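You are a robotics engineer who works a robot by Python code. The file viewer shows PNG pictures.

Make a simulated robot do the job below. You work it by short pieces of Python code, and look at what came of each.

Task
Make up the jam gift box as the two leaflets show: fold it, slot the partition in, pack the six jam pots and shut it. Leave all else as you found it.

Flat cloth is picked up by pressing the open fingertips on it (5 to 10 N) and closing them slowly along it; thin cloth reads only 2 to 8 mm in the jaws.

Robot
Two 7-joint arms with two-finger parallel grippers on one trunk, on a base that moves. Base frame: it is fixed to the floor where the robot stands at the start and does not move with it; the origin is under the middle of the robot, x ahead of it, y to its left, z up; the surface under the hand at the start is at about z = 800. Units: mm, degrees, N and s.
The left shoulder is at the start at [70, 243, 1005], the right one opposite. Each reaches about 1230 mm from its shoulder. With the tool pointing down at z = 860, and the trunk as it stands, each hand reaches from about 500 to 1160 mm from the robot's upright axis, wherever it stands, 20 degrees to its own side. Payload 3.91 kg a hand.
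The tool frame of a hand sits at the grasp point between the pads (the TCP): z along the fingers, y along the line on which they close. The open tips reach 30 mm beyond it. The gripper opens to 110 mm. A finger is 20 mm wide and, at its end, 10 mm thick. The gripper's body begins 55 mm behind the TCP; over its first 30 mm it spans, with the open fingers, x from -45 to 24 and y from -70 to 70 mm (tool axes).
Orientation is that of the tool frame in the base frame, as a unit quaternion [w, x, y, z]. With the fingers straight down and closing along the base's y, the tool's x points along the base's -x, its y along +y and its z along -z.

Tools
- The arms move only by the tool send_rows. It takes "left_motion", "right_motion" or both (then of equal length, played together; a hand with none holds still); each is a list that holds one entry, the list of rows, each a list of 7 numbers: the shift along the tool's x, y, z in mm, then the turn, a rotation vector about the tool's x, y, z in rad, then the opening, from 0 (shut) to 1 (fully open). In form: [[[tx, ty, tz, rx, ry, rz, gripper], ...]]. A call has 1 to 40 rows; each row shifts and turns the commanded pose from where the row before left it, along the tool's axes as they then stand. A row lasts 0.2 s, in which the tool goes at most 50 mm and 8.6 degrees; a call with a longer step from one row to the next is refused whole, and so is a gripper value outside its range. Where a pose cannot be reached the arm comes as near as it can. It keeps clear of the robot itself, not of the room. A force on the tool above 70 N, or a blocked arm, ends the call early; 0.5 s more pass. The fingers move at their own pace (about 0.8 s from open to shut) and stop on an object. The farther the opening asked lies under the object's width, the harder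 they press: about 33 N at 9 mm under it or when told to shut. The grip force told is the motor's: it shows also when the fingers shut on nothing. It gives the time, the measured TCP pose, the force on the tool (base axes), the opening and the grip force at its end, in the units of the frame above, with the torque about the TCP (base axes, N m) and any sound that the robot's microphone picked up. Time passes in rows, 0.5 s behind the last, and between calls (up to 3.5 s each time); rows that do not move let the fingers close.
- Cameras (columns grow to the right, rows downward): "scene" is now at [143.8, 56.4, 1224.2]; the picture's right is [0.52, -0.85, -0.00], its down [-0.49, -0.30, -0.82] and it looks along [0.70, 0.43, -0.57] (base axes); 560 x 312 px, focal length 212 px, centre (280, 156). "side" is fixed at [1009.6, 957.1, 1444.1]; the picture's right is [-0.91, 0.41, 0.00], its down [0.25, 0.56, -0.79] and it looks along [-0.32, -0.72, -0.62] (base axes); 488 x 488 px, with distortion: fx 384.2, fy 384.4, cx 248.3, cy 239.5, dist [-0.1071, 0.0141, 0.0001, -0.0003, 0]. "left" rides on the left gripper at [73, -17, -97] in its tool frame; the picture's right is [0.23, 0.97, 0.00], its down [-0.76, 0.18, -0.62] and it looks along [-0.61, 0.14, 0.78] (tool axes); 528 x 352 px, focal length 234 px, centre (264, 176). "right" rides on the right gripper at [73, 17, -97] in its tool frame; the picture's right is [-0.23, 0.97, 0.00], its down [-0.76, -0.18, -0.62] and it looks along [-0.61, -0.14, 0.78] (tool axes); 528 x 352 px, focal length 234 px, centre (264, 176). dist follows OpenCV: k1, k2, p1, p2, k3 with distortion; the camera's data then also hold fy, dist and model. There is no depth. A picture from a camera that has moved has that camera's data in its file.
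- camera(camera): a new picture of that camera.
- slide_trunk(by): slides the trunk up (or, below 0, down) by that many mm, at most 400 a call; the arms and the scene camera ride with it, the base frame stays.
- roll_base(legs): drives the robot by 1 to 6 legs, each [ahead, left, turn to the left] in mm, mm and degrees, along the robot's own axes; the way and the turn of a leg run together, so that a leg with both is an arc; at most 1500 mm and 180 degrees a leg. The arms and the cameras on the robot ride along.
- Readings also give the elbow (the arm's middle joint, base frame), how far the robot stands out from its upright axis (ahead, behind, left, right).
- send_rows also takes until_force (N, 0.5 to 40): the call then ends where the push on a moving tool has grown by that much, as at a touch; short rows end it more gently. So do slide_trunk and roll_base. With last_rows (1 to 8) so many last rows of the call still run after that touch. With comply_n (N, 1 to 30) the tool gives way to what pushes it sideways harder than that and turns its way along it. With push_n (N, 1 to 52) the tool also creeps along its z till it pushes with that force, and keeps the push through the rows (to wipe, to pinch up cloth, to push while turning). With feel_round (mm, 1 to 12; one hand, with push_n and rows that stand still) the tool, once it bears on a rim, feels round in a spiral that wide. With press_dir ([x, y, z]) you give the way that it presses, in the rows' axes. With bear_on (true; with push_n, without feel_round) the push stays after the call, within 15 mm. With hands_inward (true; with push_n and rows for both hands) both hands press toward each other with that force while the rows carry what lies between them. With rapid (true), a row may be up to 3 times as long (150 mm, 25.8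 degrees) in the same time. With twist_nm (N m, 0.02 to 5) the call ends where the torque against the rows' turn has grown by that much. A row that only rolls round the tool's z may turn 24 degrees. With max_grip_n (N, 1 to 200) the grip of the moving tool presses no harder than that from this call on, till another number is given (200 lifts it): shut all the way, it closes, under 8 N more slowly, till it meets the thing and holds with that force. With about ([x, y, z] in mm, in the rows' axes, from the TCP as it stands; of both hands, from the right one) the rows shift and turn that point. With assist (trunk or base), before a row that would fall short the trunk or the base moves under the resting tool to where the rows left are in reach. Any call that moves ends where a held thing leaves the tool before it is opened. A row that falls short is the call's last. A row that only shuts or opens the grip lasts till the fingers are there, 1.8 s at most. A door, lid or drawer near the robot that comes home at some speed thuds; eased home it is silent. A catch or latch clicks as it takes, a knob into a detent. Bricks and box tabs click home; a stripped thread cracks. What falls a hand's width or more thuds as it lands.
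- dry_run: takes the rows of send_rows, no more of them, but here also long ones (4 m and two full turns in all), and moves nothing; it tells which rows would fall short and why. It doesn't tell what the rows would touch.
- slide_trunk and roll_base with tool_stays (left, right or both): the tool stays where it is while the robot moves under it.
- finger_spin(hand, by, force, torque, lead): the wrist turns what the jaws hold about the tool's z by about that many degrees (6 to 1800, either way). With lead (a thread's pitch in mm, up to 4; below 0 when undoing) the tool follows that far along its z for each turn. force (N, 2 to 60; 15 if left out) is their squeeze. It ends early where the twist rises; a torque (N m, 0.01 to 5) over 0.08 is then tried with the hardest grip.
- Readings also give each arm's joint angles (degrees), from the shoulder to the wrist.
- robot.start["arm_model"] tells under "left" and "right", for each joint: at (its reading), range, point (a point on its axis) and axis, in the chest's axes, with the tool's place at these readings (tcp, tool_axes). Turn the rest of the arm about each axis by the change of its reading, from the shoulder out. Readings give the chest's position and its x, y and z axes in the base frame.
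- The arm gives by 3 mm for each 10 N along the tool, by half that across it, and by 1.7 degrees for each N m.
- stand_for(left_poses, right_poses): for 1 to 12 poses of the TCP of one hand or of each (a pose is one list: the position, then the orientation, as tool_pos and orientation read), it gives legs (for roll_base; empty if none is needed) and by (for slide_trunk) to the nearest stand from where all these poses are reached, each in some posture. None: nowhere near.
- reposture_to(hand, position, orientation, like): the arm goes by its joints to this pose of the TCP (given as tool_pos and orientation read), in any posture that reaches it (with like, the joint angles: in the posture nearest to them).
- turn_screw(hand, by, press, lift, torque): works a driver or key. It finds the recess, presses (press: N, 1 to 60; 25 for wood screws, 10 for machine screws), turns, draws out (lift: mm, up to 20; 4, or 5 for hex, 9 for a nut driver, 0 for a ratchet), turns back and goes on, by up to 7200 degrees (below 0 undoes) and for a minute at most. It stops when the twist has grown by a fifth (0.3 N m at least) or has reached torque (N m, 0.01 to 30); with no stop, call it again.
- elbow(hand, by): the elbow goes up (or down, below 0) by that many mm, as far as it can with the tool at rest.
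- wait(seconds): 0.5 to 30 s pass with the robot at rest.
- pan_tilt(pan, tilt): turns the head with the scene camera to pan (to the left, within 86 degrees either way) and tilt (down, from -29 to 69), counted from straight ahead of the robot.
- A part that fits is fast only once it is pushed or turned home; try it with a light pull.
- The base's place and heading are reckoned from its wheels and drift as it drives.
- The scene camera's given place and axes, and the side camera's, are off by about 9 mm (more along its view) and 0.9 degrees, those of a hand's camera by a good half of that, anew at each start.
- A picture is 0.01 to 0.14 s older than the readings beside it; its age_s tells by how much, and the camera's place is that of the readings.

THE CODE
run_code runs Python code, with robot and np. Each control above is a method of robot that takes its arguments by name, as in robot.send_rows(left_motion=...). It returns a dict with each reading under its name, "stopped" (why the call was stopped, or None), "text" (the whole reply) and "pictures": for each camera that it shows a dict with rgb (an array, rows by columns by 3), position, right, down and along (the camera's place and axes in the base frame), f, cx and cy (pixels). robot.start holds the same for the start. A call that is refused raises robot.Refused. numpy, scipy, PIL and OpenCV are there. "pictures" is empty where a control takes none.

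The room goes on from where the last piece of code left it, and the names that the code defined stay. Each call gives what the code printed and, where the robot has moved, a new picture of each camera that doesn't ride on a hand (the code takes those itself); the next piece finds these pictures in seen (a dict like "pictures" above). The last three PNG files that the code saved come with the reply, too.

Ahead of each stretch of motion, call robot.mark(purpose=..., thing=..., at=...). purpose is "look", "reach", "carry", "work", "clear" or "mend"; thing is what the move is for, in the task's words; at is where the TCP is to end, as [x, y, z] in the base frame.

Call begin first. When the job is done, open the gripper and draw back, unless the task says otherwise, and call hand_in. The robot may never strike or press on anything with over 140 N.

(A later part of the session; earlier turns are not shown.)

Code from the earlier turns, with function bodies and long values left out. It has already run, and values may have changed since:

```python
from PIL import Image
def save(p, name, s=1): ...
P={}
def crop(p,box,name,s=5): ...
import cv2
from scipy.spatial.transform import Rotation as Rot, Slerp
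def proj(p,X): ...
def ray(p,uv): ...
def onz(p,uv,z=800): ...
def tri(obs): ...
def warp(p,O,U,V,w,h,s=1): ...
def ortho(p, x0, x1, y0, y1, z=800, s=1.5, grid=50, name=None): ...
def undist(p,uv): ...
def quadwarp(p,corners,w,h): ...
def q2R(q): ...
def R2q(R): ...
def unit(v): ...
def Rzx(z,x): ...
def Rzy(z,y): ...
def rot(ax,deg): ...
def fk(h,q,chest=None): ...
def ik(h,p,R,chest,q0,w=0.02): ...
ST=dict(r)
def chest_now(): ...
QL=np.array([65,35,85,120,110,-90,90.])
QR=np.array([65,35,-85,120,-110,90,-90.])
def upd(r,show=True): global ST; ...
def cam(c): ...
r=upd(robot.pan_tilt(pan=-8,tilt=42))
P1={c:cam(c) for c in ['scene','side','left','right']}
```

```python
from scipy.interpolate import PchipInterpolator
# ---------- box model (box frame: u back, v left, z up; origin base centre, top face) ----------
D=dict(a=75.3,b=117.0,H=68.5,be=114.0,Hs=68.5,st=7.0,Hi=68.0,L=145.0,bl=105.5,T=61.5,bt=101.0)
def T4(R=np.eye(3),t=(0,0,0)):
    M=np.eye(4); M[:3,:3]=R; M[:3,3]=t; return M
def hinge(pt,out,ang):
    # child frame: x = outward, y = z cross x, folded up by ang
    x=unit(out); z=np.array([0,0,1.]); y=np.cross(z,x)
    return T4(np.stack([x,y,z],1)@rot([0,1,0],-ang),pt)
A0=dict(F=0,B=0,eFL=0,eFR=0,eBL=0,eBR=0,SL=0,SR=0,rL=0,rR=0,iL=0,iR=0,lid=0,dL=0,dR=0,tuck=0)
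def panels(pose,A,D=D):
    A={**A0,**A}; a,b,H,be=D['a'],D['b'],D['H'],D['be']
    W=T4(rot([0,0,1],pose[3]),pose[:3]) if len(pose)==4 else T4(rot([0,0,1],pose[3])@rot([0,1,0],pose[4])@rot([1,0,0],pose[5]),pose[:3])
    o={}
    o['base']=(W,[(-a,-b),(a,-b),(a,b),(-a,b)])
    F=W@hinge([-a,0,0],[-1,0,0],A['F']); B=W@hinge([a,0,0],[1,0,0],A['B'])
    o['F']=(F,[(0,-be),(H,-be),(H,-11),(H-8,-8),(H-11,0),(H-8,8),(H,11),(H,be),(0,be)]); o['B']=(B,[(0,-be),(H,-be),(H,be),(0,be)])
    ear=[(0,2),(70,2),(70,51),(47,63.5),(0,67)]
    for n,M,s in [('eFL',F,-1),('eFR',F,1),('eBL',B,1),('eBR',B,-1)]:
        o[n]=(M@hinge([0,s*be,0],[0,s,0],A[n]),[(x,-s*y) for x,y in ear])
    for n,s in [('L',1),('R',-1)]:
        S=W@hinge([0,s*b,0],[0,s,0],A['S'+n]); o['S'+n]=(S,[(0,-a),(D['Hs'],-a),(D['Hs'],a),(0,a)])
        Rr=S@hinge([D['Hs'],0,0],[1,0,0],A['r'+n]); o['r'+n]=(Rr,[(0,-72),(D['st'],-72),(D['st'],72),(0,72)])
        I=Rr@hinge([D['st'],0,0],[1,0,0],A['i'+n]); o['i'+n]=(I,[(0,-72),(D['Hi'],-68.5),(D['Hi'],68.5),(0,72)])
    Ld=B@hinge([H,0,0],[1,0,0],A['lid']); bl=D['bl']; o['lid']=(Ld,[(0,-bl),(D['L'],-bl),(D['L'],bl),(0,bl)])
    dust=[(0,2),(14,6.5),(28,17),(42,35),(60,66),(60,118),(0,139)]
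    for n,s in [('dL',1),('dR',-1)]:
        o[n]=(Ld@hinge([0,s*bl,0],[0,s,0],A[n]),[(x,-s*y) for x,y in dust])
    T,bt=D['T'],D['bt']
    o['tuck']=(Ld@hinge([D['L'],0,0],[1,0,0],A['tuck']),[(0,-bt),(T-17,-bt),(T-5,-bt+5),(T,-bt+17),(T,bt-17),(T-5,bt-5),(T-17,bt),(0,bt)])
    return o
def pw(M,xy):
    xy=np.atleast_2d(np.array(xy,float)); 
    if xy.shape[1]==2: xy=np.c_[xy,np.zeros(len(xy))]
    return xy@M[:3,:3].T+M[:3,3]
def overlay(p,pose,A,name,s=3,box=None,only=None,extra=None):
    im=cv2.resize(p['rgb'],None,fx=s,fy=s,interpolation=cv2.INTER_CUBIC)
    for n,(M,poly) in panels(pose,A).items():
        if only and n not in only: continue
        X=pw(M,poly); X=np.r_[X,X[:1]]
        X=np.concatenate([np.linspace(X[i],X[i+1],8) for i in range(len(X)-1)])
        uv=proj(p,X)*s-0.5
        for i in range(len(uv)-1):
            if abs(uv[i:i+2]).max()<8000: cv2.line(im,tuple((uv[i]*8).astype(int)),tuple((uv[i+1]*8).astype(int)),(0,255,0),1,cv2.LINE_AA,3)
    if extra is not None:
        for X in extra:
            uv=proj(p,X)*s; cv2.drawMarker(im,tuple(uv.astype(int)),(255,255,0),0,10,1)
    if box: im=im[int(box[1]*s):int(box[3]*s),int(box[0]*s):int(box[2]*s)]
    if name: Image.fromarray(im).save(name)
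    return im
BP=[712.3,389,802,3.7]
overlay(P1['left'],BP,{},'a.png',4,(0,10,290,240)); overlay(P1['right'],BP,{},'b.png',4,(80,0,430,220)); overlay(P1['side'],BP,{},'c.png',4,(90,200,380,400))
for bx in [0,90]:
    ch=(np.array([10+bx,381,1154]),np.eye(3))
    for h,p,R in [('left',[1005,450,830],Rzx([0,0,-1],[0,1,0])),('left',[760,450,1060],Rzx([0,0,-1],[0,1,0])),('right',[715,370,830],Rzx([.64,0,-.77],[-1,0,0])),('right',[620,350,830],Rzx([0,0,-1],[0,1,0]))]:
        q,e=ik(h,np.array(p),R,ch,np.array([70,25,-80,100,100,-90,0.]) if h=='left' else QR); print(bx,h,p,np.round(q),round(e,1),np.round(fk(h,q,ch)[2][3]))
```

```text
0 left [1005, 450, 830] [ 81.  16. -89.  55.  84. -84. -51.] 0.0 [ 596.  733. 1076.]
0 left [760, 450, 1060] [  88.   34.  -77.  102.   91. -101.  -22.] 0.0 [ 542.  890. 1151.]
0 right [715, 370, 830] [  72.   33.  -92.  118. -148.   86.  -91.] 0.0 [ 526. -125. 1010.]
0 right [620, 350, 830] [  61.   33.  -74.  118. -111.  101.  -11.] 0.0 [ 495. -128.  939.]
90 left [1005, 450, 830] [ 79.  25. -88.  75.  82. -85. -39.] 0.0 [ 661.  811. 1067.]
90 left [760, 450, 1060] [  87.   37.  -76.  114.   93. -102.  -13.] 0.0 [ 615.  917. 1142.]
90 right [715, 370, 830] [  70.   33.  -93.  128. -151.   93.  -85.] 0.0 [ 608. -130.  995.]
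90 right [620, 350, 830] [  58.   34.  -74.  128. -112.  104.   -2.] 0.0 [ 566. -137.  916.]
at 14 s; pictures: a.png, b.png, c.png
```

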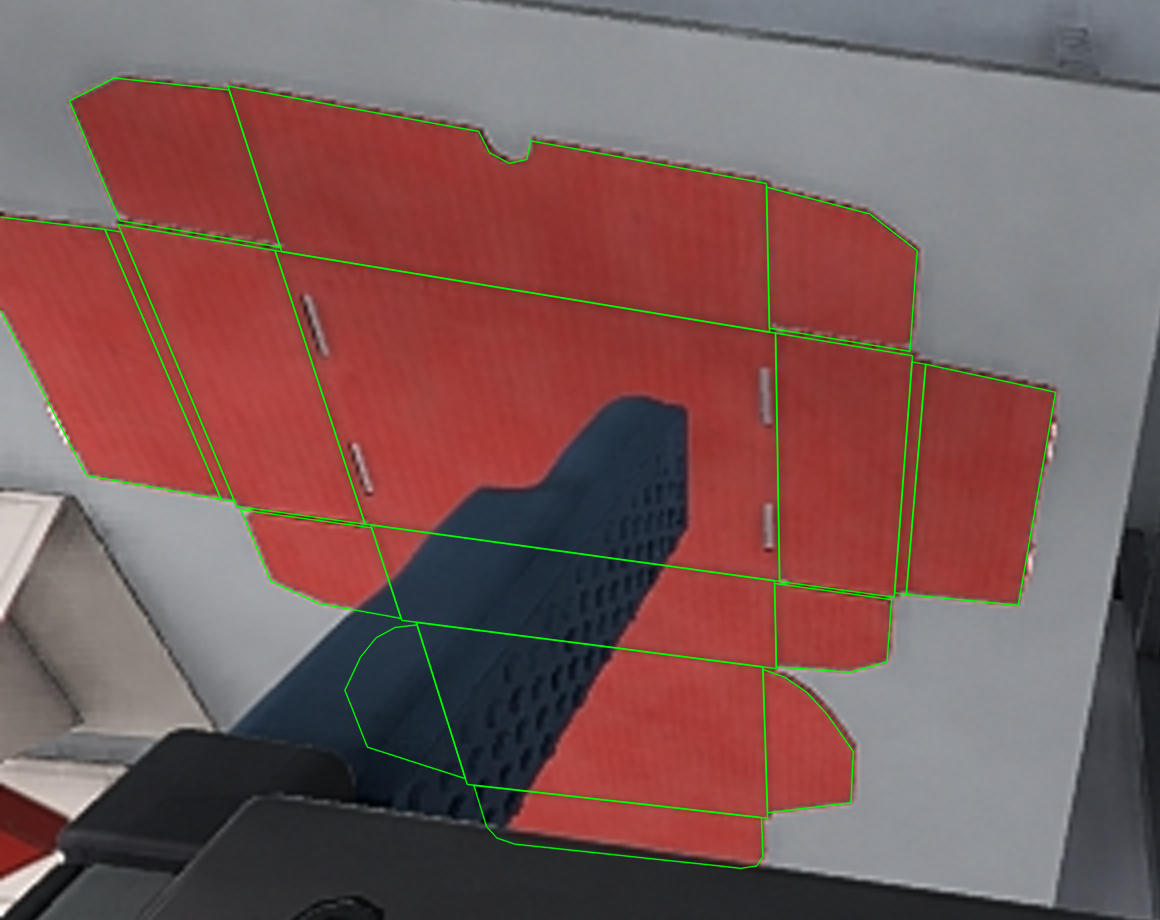

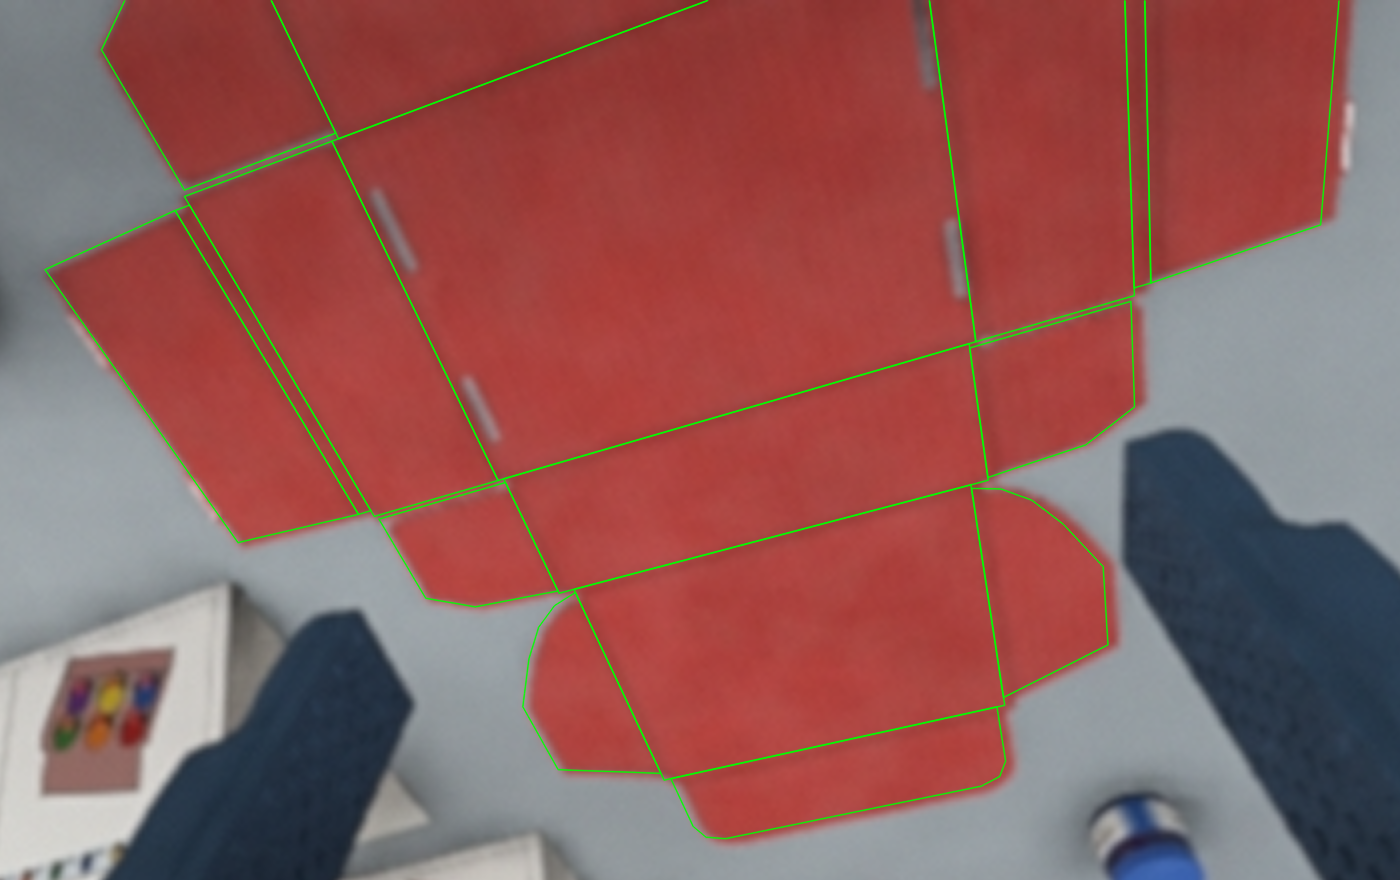

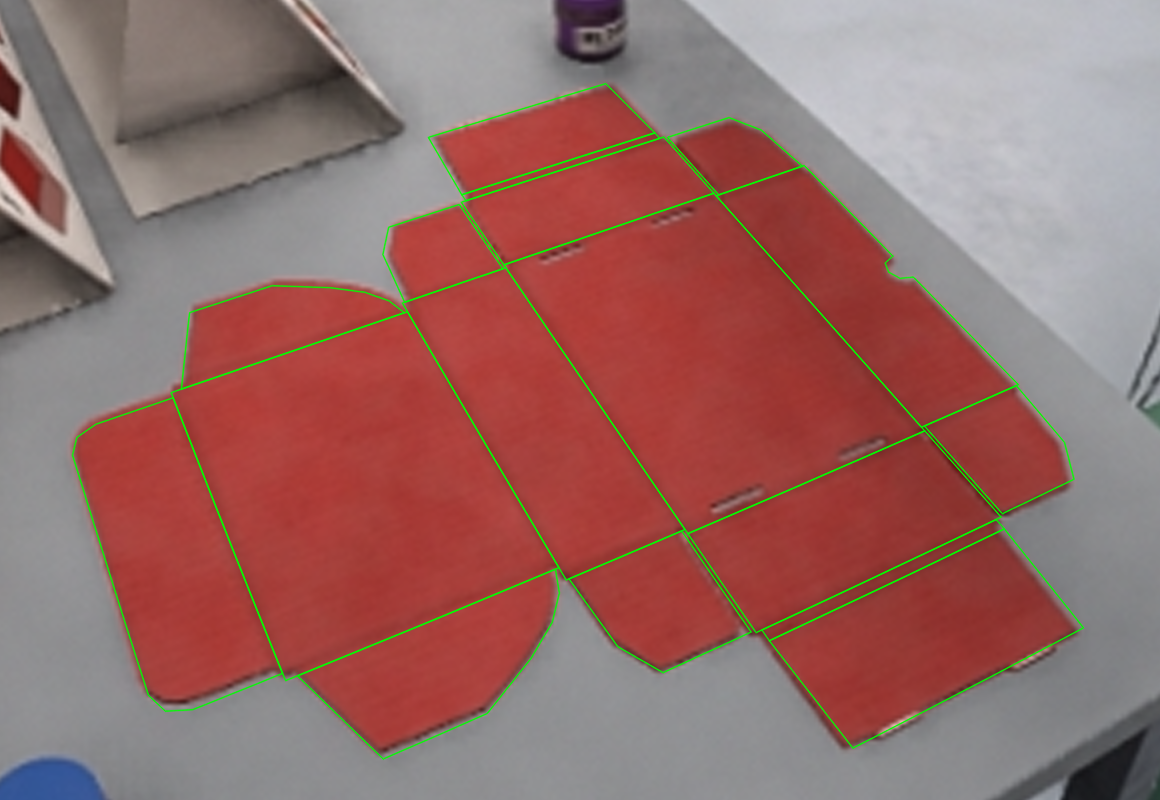

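```python
CMD={}
def sync(h=None):
    for k in ([h] if h else ['left','right']):
        g=CMD[k][2] if k in CMD else 1.0
        CMD[k]=(np.array(ST[k+'_tool_pos'],float),q2R(ST[k+'_orientation']),g)
sync()
def meas(h): return np.array(ST[h+'_tool_pos'],float),q2R(ST[h+'_orientation'])
def Rb(): return rot([0,0,1],BP[3])
def bw(u,v,z): return np.array(BP[:3],float)+Rb()@np.array([u,v,z],float)
def wb(p): return Rb().T@(np.array(p,float)-np.array(BP[:3],float))
def bR(z,x): return Rb()@Rzx(z,x)
def tcp_for(pt,R,off): return np.array(pt,float)-R@np.array(off,float)
def spline(h,way,v=170,w=32,n=None,ease=True,start=None):
    """way: list of (pos,R,g) with None = keep. v mm/s, w deg/s (peak)."""
    pts=[start or CMD[h]]
    for p,R,g in way:
        l=pts[-1]; pts.append((l[0] if p is None else np.array(p,float), l[1] if R is None else R, l[2] if g is None else g))
    d=[0]
    for a,b in zip(pts[:-1],pts[1:]):
        d.append(d[-1]+max(np.linalg.norm(b[0]-a[0])/v,np.degrees(Rot.from_matrix(a[1].T@b[1]).magnitude())/w,abs(a[2]-b[2])*0.8,1e-3))
    d=np.array(d); Ttot=d[-1]
    if n is None: n=int(np.ceil(Ttot/0.2))+(2 if ease and Ttot>0.5 else 0)
    n=max(n,1); wts=np.ones(n)
    if ease and n>=5: wts[0]=wts[-1]=0.35; wts[1]=wts[-2]=0.75
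    s=np.cumsum(wts)/wts.sum()*Ttot; s=np.clip(s,0,Ttot)
    PP=np.array([q[0] for q in pts])
    pos=PchipInterpolator(d,PP)(s) if len(pts)>2 else PP[0]+(PP[1]-PP[0])*(s/Ttot)[:,None]
    Rs=Slerp(d,Rot.from_matrix([q[1] for q in pts]))(s).as_matrix()
    gs=np.interp(s,d,[q[2] for q in pts])
    return [(pos[i],Rs[i],float(gs[i])) for i in range(n)]
def rows(h,poses,start=None):
    p0,R0,_=start or CMD[h]; out=[]
    for p,R,g in poses:
        out.append([float(x) for x in np.r_[R0.T@(p-p0),Rot.from_matrix(R0.T@R).as_rotvec(),np.clip(g,0,1)]]); p0,R0=p,R
    return out
LOG=[]
def play(left=None,right=None,dry=False,show=True,**kw):
    M={k:list(v) for k,v in (('left',left),('right',right)) if v}
    n=max(len(v) for v in M.values())
    for k in M: M[k]+= [M[k][-1]]*(n-len(M[k]))
    if dry:
        r=robot.dry_run(**{k+'_motion':[rows(k,v[:40])] for k,v in M.items()}); print(r['text']); return r
    nc=int(np.ceil(n/40)); cs=int(np.ceil(n/nc))
    for i in range(0,n,cs):
        r=robot.send_rows(**{k+'_motion':[rows(k,v[i:i+cs])] for k,v in M.items()},**kw)
        for k,v in M.items(): CMD[k]=v[i:i+cs][-1]
        last=(i+cs>=n) or r['stopped']
        upd(r,show and last); LOG.append(r['text'])
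        if r['stopped'] or 'push_n' in kw or 'comply_n' in kw:
            for k in M: sync(k)
        if r['stopped']: break
    if show:
        for k in M:
            p,R=meas(k); print('  ',k,'err',np.round(p-CMD[k][0],1),round(np.degrees(Rot.from_matrix(R@CMD[k][1].T).magnitude()),1),'box',np.round(wb(p),1))
    return r
def hold(h,n=2,g=None): return [(CMD[h][0],CMD[h][1],CMD[h][2] if g is None else g)]*n
t=np.radians(40)
RH=bR([np.sin(t),0,-np.cos(t)],[-1,0,0])
pH=tcp_for(bw(22,-25,0),RH,[10,0,30])
robot.mark(purpose="reach",thing="base panel of the gift box, to hold it down",at=pH.tolist())
ps=spline('right',[(pH+[0,0,14],RH,1.0)])
play(right=ps,dry=True)
r=play(right=ps)
P2=cam('right'); overlay(P2,BP,{},'a.png',2.5);
```

```text
every row is in reach
t=16.9 stop=None
 l: p=[514.2, 617.8, 1176.0] F=[0.8, -0.3, -0.2] M=[-0.01, 0.0, -0.02] o=110.1 g=0.0 q=[-29, 126, 50, 133, 122, -80, 64]
 r: p=[722.9, 362.5, 847.9] F=[-1.3, -0.3, -0.1] M=[-0.03, 0.03, -0.02] o=110.3 g=0.0 q=[78, 35, -96, 120, -145, 81, -92]
  > right joints allow a turn about the tool's z of: [290.0, -120.0]
   right err [-1.4 -2.2  2.5] 0.1 box [  8.9 -27.1  45.9]
at 17 s; pictures: scene, side, a.png
```

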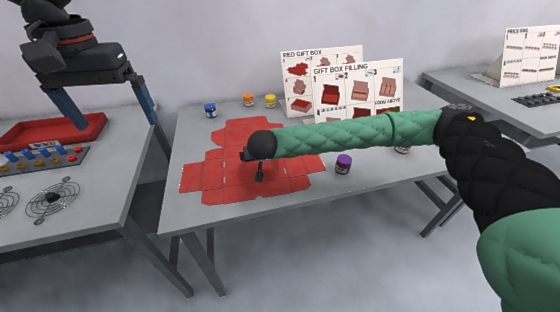

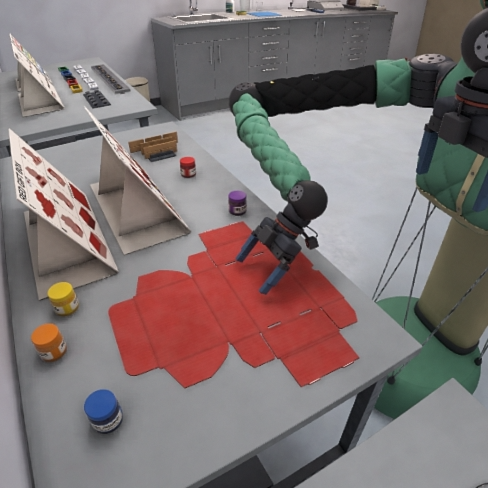

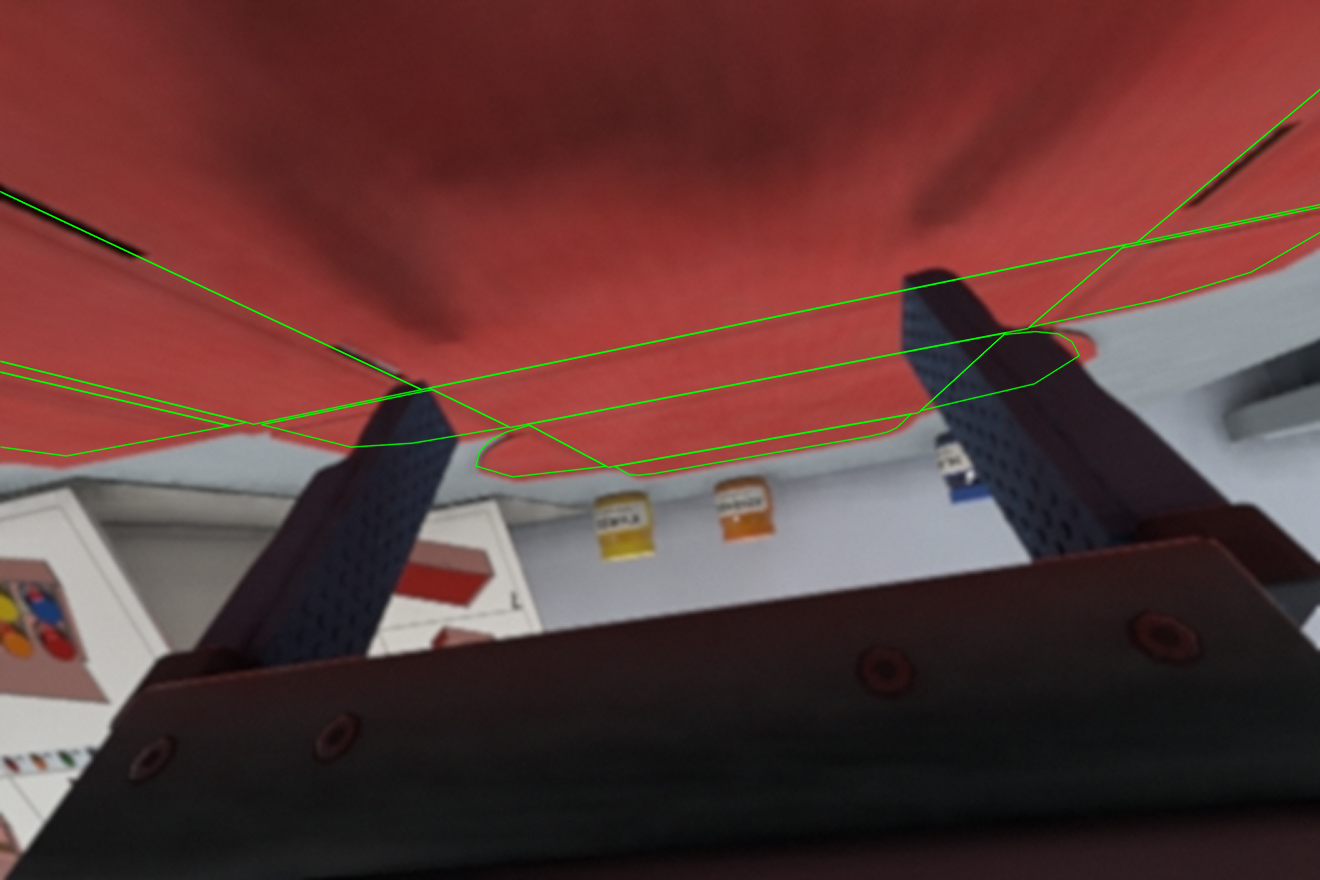

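```python
crop(seen['scene'],(275,40,410,125),'c1.png',10)
def shift(h,d,n=1,g=None,start=None):
    p,R,g0=start or CMD[h]; g1=g0 if g is None else g
    return [(p+np.array(d,float)*(i+1)/n,R,g0+(g1-g0)*(i+1)/n) for i in range(n)]
robot.mark(purpose="work",thing="hold the box's base panel down",at=pH.tolist())
r=play(right=shift('right',[0,0,-12],3)+shift('right',[0,0,-10],6,start=(CMD['right'][0]+[0,0,-12],RH,1.0)),until_force=4)
print(r['text'])
p,R=meas('right'); print('tip edge',p+R@[10,55,30],p+R@[10,-55,30])
```

```text
t=18.7 stop=stopped in row 6 (right hand): the force on the tool changed by as much as was asked; the commanded pose now lies on the row's line, as far along as the tool got
 l: p=[514.3, 617.9, 1175.9] F=[0.7, -0.6, -0.4] M=[-0.04, 0.02, 0.02] o=110.1 g=0.0 q=[-29, 126, 50, 133, 122, -80, 64]
 r: p=[724.5, 362.4, 833.0] F=[0.7, 0.8, 2.2] M=[0.03, -0.03, -0.02] o=110.3 g=0.0 q=[77, 35, -96, 119, -146, 80, -91]
  > right joints allow a turn about the tool's z of: [290.0, -120.0]
  > stopped in row 6 (right hand): the force on the tool changed by as much as was asked; the commanded pose now lies on the row's line, as far along as the tool got
   right err [0. 0. 0.] 0.0 box [ 10.5 -27.3  31. ]
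time: 18.7
left_tool_pos: [514.3, 617.9, 1175.9]
left_orientation: [0.0, -0.002, 1.0, -0.001]
left_ft_force: [0.7, -0.6, -0.4]
left_moment: [-0.04, 0.02, 0.02]
left_opening: 110.1
left_gripper_force: 0.0
left_joint angles: [-29.3, 125.7, 50.5, 132.9, 122.4, -79.8, 63.8]
left_elbow: [252.6, 1046.0, 1438.3]
right_tool_pos: [724.5, 362.4, 833.0]
right_orientation: [0.342, -0.029, 0.939, 0.011]
right_ft_force: [0.7, 0.8, 2.2]
right_moment: [0.03, -0.03, -0.02]
right_opening: 110.3
right_gripper_force: 0.0
right_joint angles: [77.4, 34.6, -96.1, 119.2, -146.4, 80.4, -91.4]
right_elbow: [524.4, -136.7, 1046.7]
right joints allow a turn about the tool's z of: [290.0, -120.0]
trunk travel left (down, up): [-599.0, 341.0]
robot x, y, heading: [2.7, 379.1, 0.3]
stands out: [754.0, 270.0, 760.0, 598.0]
chest position: [9.8, 381.0, 1153.6]
chest axes: [[1.0, 0.0038, -0.0081], [-0.0038, 1.0, -0.0014], [0.0081, 0.0015, 1.0]]
head pan, tilt: [-8.0, 42.0]
stopped in row 6 (right hand): the force on the tool changed by as much as was asked; the commanded pose now lies on the row's line, as far along as the tool got
tip edge [732.7  418.04 803.64] [739.52 308.25 803.55]
at 19 s; pictures: scene, side, c1.png
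```

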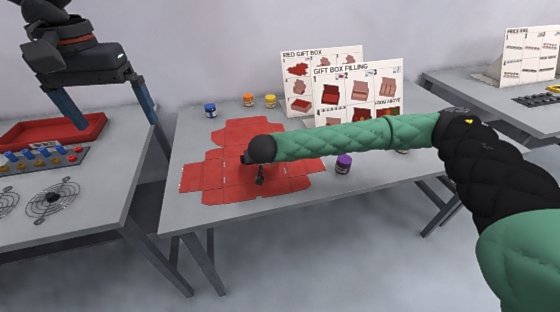

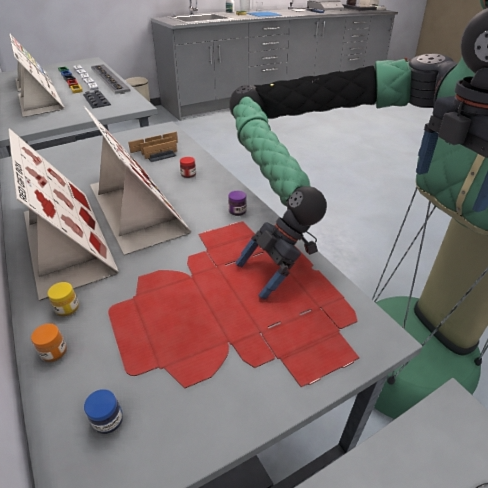

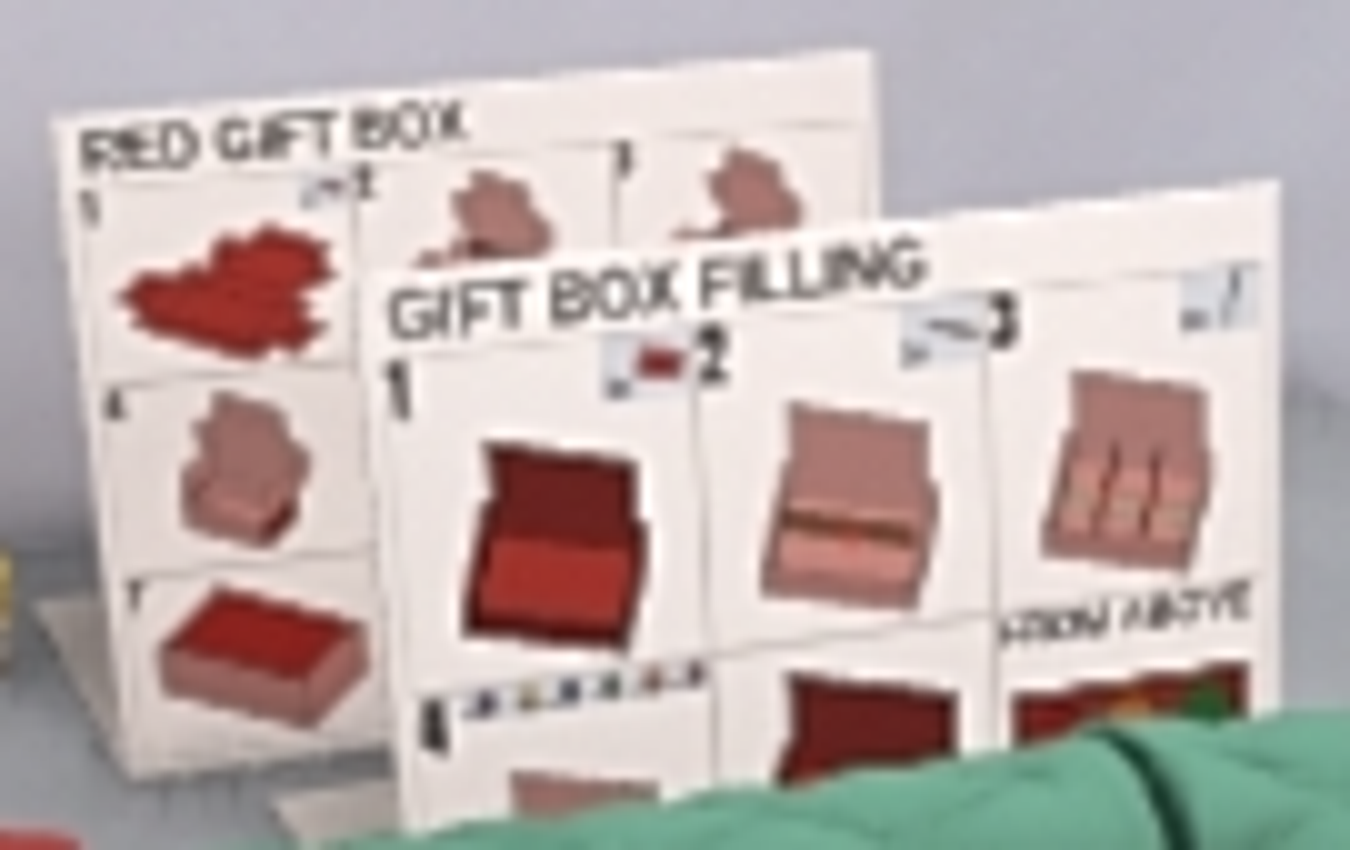

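```python
r=play(right=shift('right',[0,0,-2.5],2)+[(CMD['right'][0]+[0,0,-2.5],CMD['right'][1],1.0)])
BP[2]=803.5
t=np.radians(2.2)
RW=bR([-np.sin(t),0,-np.cos(t)],[0,1,0])
UT=D['a']+D['H']+D['L']+D['T']
pW=tcp_for(bw(UT+10,30,25),RW,[0,55,30])
q,e=ik('left',pW,RW,chest_now(),np.array([81,16,-89,55,84,-84,-51.])); print(q,e,pW)
robot.mark(purpose="reach",thing="far edge of the lid's tuck flap",at=pW.tolist())
try:
    r=upd(robot.reposture_to(hand='left',position=pW.tolist(),orientation=R2q(RW),like=q.tolist()))
    CMD['left']=(pW,RW,1.0)
    P3=cam('left'); overlay(P3,BP,{},'a.png',2.5)
except robot.Refused as e: print(e)
```

```text
t=19.4 stop=None
 l: p=[513.9, 617.7, 1176.1] F=[-0.4, -0.3, 0.4] M=[-0.02, 0.03, 0.01] o=110.1 g=0.1 q=[-29, 126, 50, 133, 122, -80, 64]
 r: p=[724.3, 362.6, 832.9] F=[0.1, -1.9, 6.5] M=[0.02, -0.07, 0.07] o=110.3 g=0.0 q=[77, 34, -96, 119, -146, 80, -91]
  > right joints allow a turn about the tool's z of: [290.0, -120.0]
   right err [-0.2  0.2  2.4] 0.2 box [ 10.3 -27.1  30.9]
[ 82.92  12.89 -87.95  49.61  85.98 -87.47 -49.81] 0.001127381141239536 [1016.22  438.72  860.59]
t=28.2 stop=None
 l: p=[1015.9, 440.2, 860.9] F=[0.1, 0.2, -1.3] M=[0.02, 0.01, -0.02] o=110.1 g=0.2 q=[81, 14, -83, 53, 82, -90, -48]
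 r: p=[724.2, 361.6, 833.2] F=[1.3, 1.7, 7.7] M=[-0.04, -0.16, -0.02] o=110.2 g=0.1 q=[77, 34, -96, 120, -147, 81, -91]
at 28 s; pictures: scene, side, a.png
```

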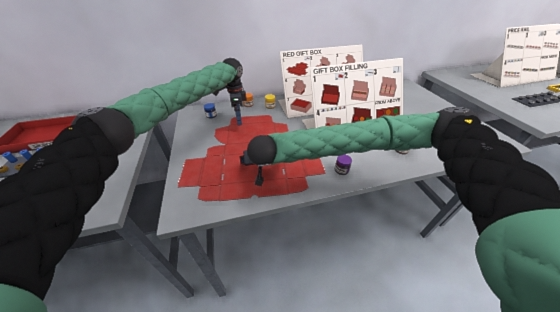

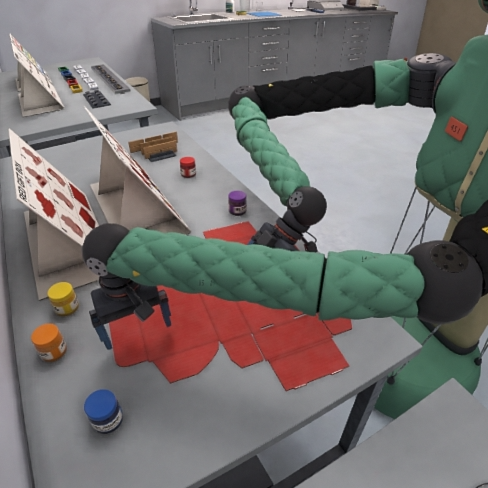

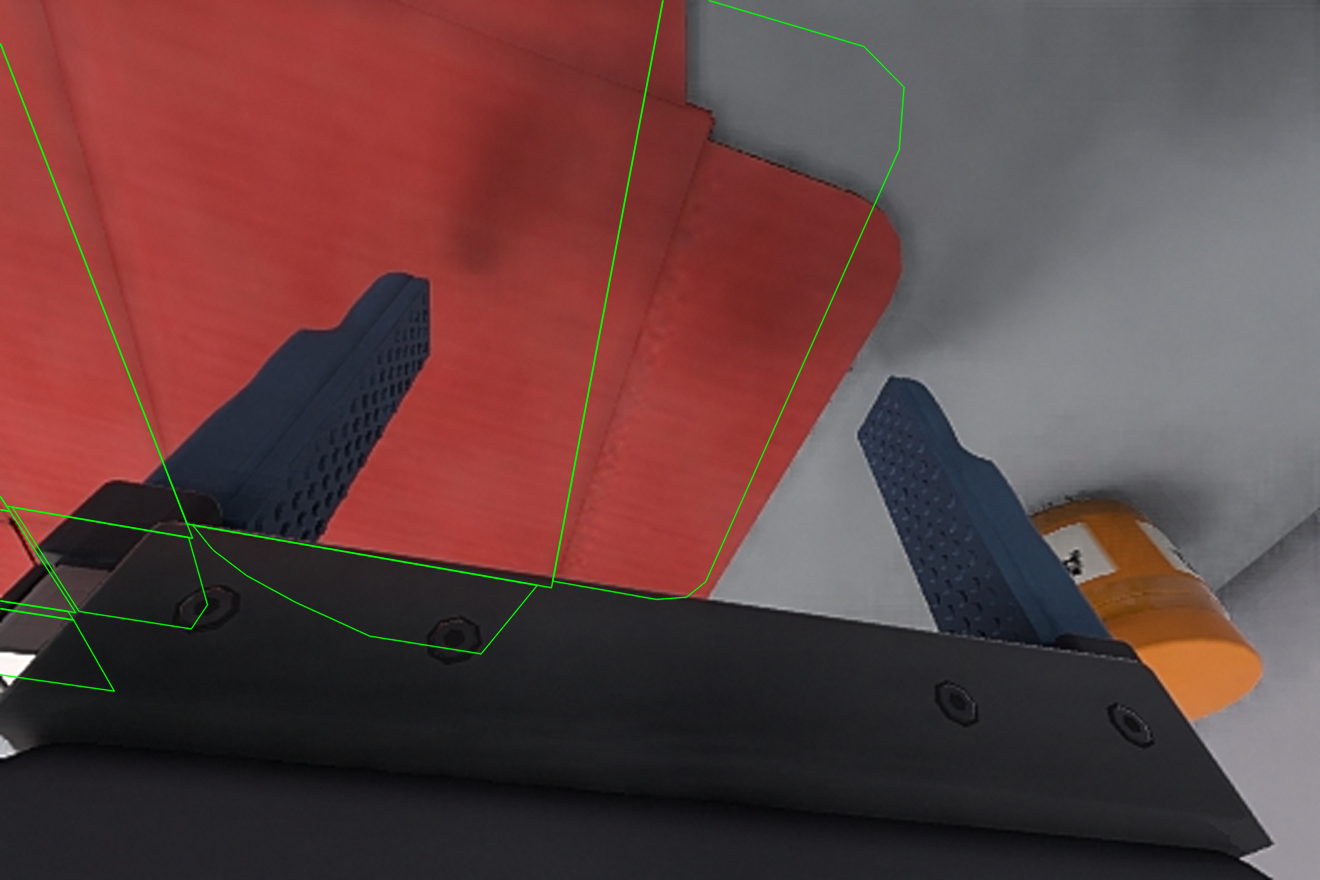

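```python
print(r['text'])
Pn={c:cam(c) for c in ['scene','side','left','right']}
a=ortho(Pn['side'],500,1250,50,720,z=803,s=1.3); b=ortho(P1['side'],500,1250,50,720,z=803,s=1.3)
Image.fromarray(np.hstack([b,a])).save('o1.png')
ortho(Pn['left'],850,1150,250,580,z=803.5,s=3.5,name='o2.png')
save(Pn['right'],'right.png',2.5)
```

```text
time: 28.2
left_tool_pos: [1015.9, 440.2, 860.9]
left_orientation: [-0.013, 0.684, 0.729, -0.014]
left_ft_force: [0.1, 0.2, -1.3]
left_moment: [0.02, 0.01, -0.02]
left_opening: 110.1
left_gripper_force: 0.2
left_joint angles: [81.3, 14.1, -83.0, 52.8, 81.5, -89.9, -48.2]
left_elbow: [599.4, 720.4, 1078.7]
right_tool_pos: [724.2, 361.6, 833.2]
right_orientation: [0.344, -0.03, 0.938, 0.011]
right_ft_force: [1.3, 1.7, 7.7]
right_moment: [-0.04, -0.16, -0.02]
right_opening: 110.2
right_gripper_force: 0.1
right_joint angles: [77.4, 34.5, -96.2, 119.5, -146.9, 80.7, -91.0]
right_elbow: [525.8, -138.2, 1051.6]
trunk travel left (down, up): [-599.0, 341.0]
robot x, y, heading: [2.7, 379.1, 0.3]
stands out: [1090.0, 270.0, 427.0, 599.0]
chest position: [13.3, 378.2, 1154.4]
chest axes: [[0.9999, 0.0037, -0.011], [-0.0037, 1.0, 0.0006], [0.011, -0.0005, 0.9999]]
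head pan, tilt: [-8.0, 42.0]
at 28 s; pictures: o1.png, o2.png, right.png
```

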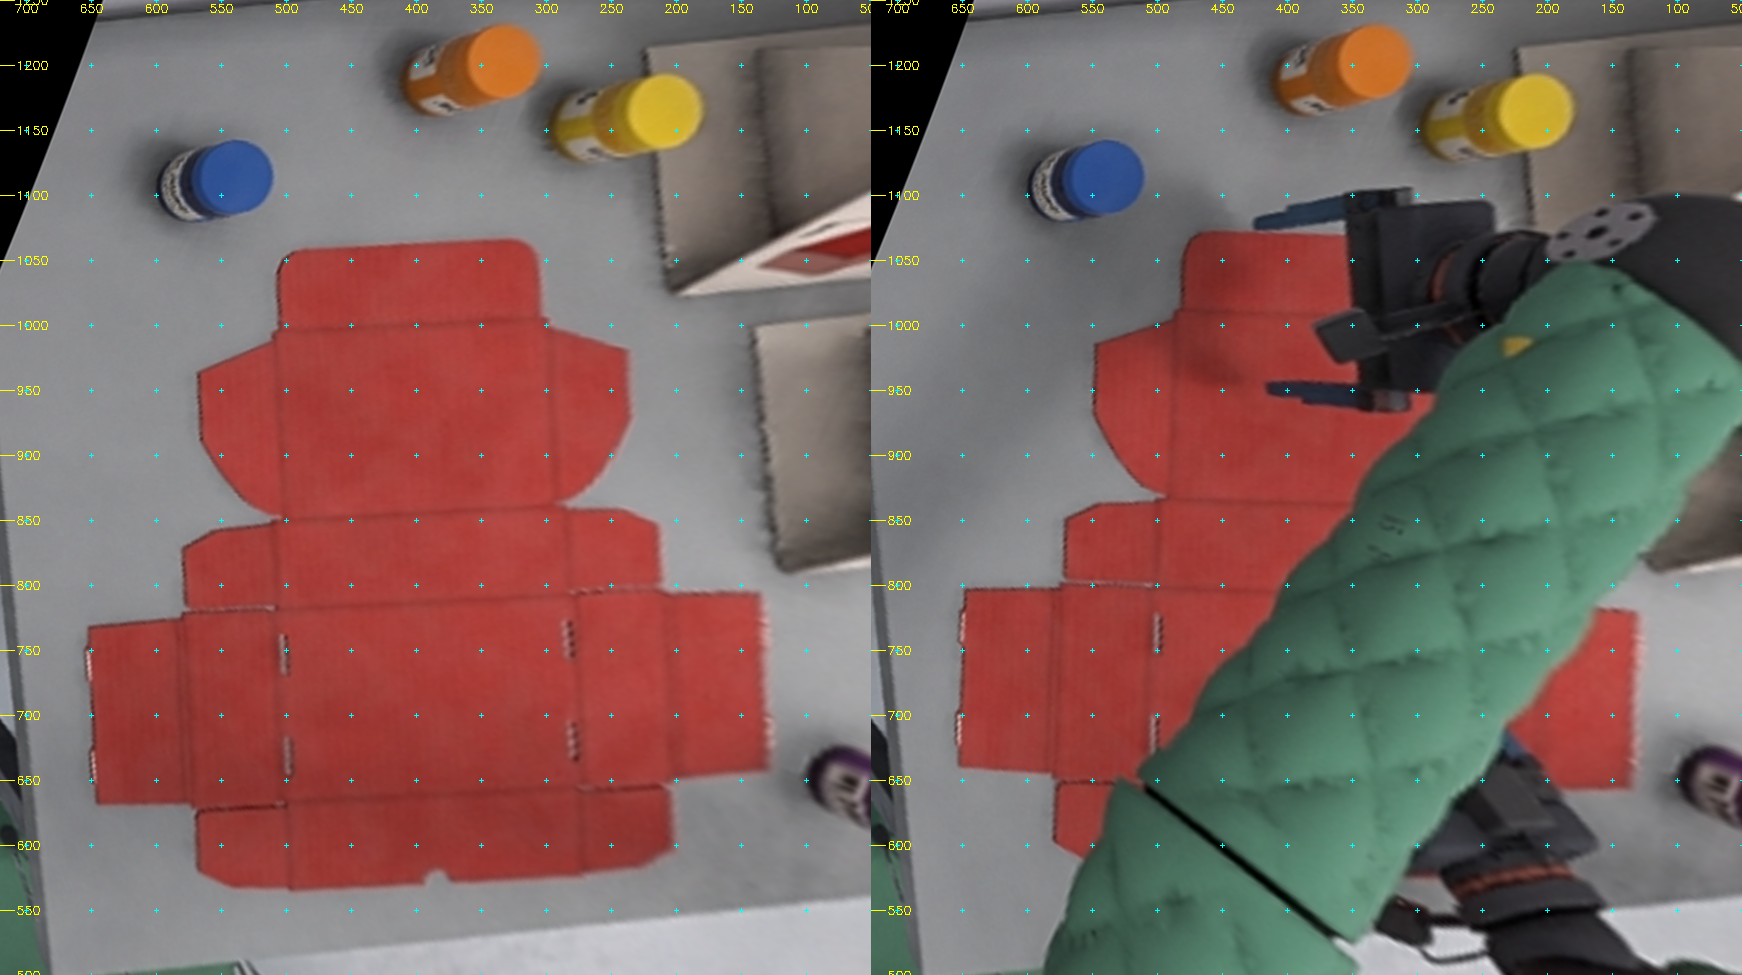

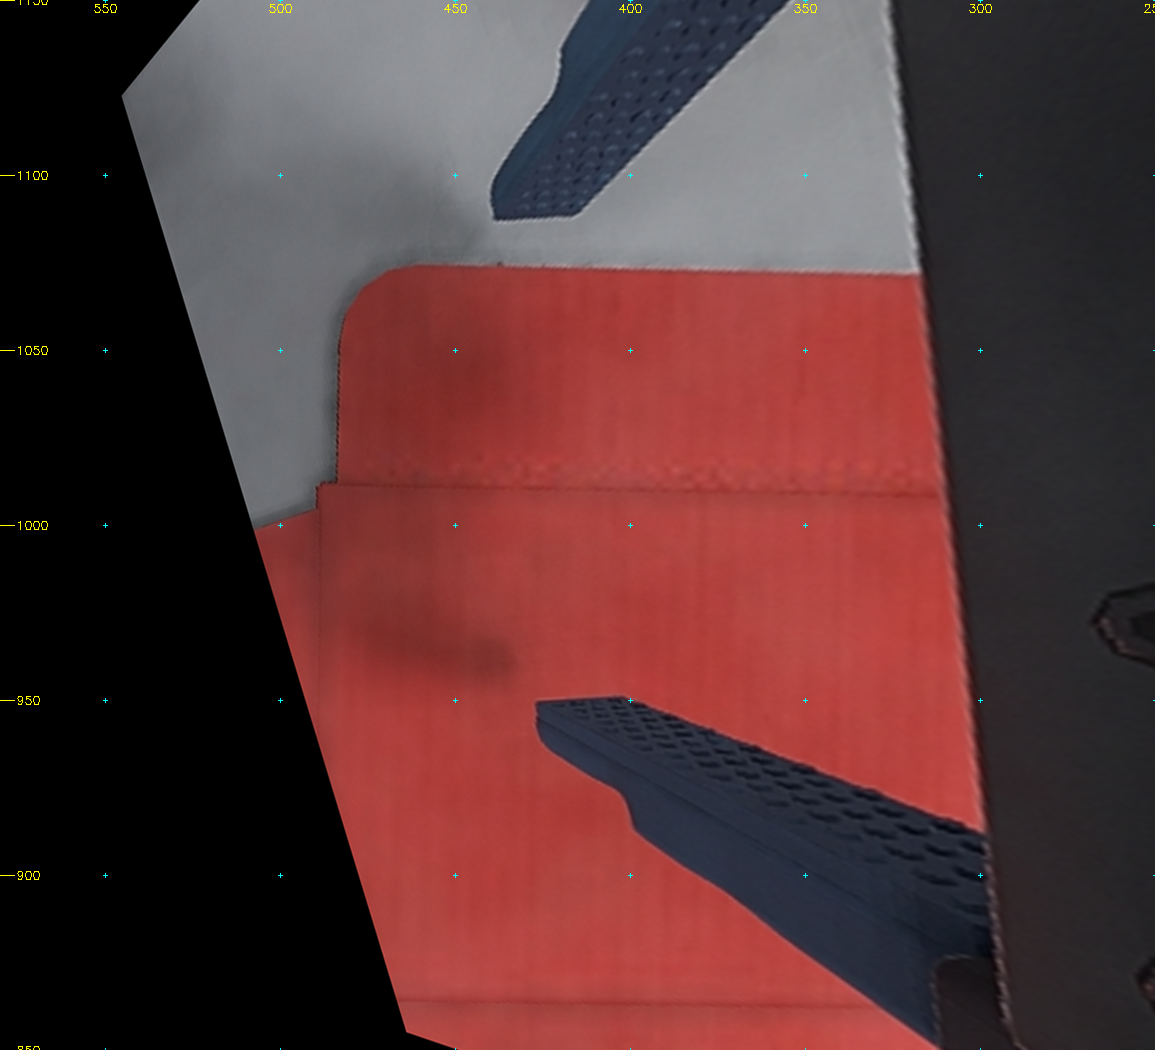

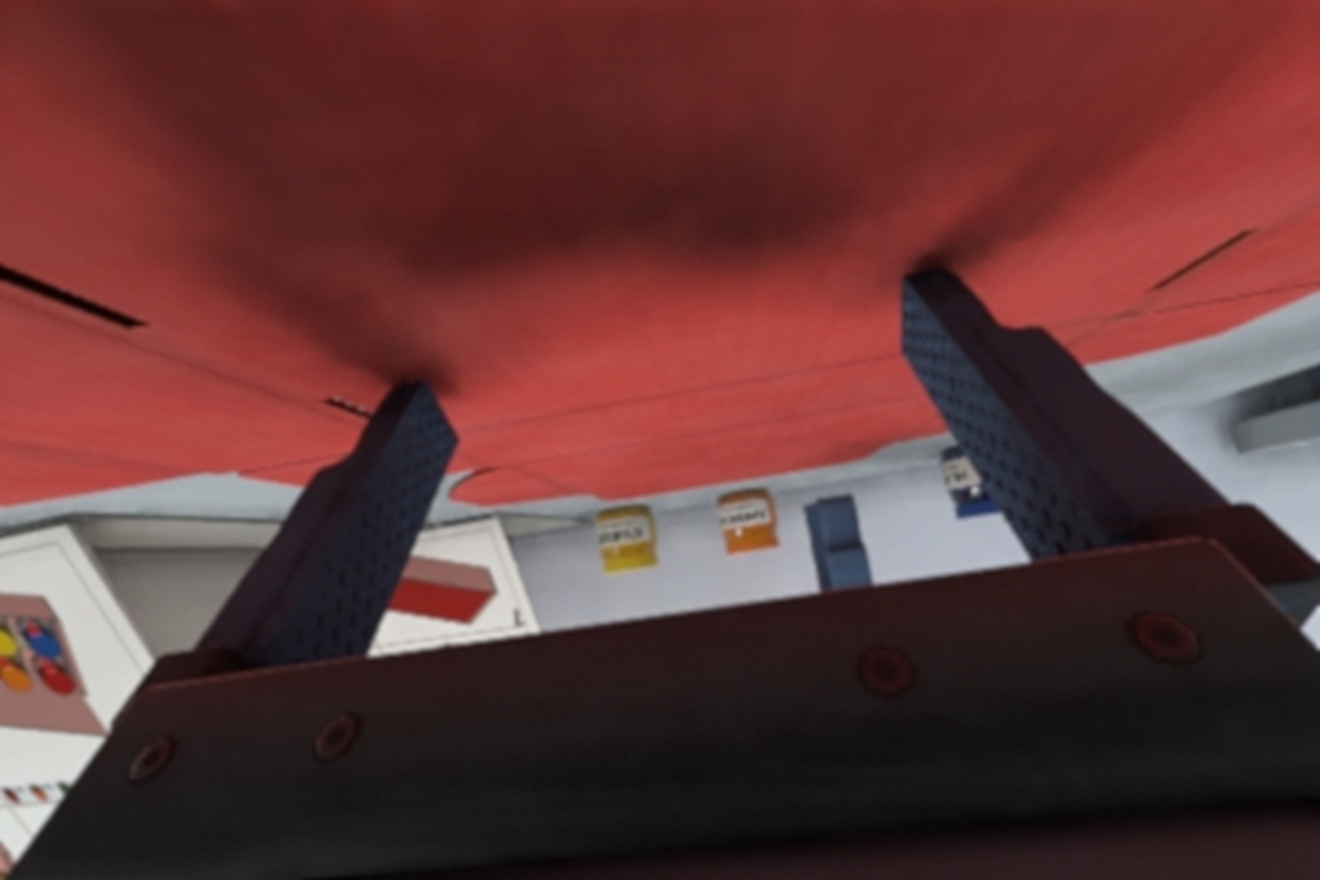

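```python
from scipy.ndimage import map_coordinates
MOUNT={}
def tool_of(h,st): return np.array(st[h+'_tool_pos'],float),q2R(st[h+'_orientation'])
def camM(p): return np.stack([p['right'],p['down'],p['along']],1)
def corr(p,c):
    q=dict(p); M=camM(p); q['position']=p['position']+M@np.array(c[:3]); M2=M@Rot.from_rotvec(np.radians(c[3:6])).as_matrix()
    q['right'],q['down'],q['along']=M2[:,0],M2[:,1],M2[:,2]; return q
def toolcam(h,p,st):
    t,R=tool_of(h,st); q=dict(p); q['position']=R.T@(p['position']-t)
    for k in ['right','down','along']: q[k]=R.T@p[k]
    return q
TC={h:toolcam(h,Pn[h],ST) for h in ['left','right']}
for h in TC:
    print(h,TC[h]['position'],[proj(TC[h],[x,y,30])*2.5 for y in (-55,55) for x in (10,-10)])
ims=[]
for h,src in [('left',P['left']),('right',P['right'])]:
    row=[]
    for y in (-55,55):
        c=proj(TC[h],[0,y,30]); u0,v0=int(c[0])-30,int(c[1])-30
        im=cv2.resize(src['rgb'][v0:v0+60,u0:u0+60],None,fx=10,fy=10,interpolation=cv2.INTER_CUBIC)
        im=(255*(im/255.)**0.6).astype(np.uint8)
        for x in (10,-10):
            uv=(proj(TC[h],[x,y,30])-[u0,v0])*10; cv2.drawMarker(im,tuple(uv.astype(int)),(255,255,0),0,12,1)
        print(h,y,u0,v0); row.append(im)
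    ims.append(np.hstack(row))
Image.fromarray(np.vstack(ims)).save('a.png')
```

```text
left [ 71.67 -16.98 -96.94] [array([431.77, 265.75]), array([432.39, 342.74]), array([883.44, 362.86]), array([849.53, 424.85])]
right [ 75.86  18.8  -96.01] [array([437.87, 380.37]), array([471.27, 440.22]), array([882.41, 286.81]), array([882.39, 361.  ])]
left -55 142 92
left 55 316 128
right -55 152 134
right 55 322 100
at 28 s; pictures: a.png
```

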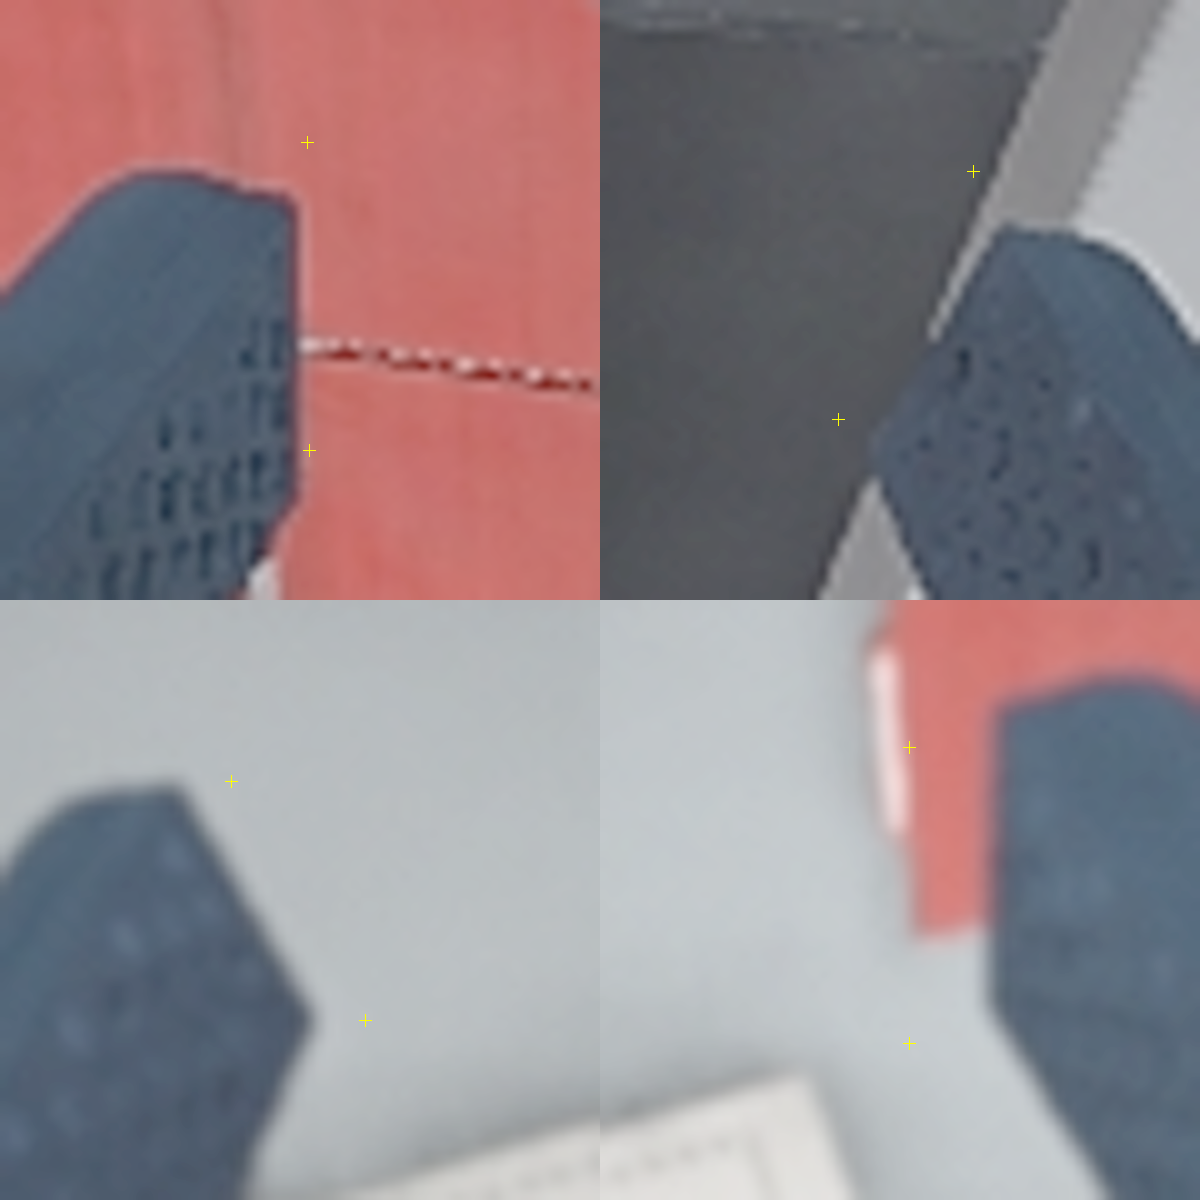

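```python
for h in ['left','right']:
    rr=robot.camera(camera=h); print([k for k in rr.keys()]); print(rr['text'][:600])
    p=rr['pictures'][h]; print(p['position'],Pn[h]['position'])
    for nm,pp,st in [('start',P[h],robot.start),('now',p,ST)]:
        c=toolcam(h,pp,st); print(nm,c['position'],np.round(c['right'],4).tolist(),np.round(c['along'],4).tolist())
```

```text
['stopped', 'text', 'taken', 'pictures']
taken
[998.1 510.9 958.4] [998.1 510.9 958.4]
start [ 74.01 -16.   -96.15] [0.2275, 0.9738, -0.0008] [-0.6055, 0.142, 0.7831]
now [ 71.67 -16.98 -96.94] [0.2287, 0.9735, 0.0002] [-0.6069, 0.1425, 0.7817]
['stopped', 'text', 'taken', 'pictures']
taken
[603.3 372.7 857.4] [603.3 372.7 857.4]
start [ 73.3   16.81 -97.33] [-0.2262, 0.974, -0.001] [-0.6066, -0.14, 0.7826]
now [ 75.86  18.8  -96.01] [-0.2297, 0.9732, 0.0016] [-0.6061, -0.1443, 0.7822]
at 28 s; pictures: none, as the robot has not moved
```

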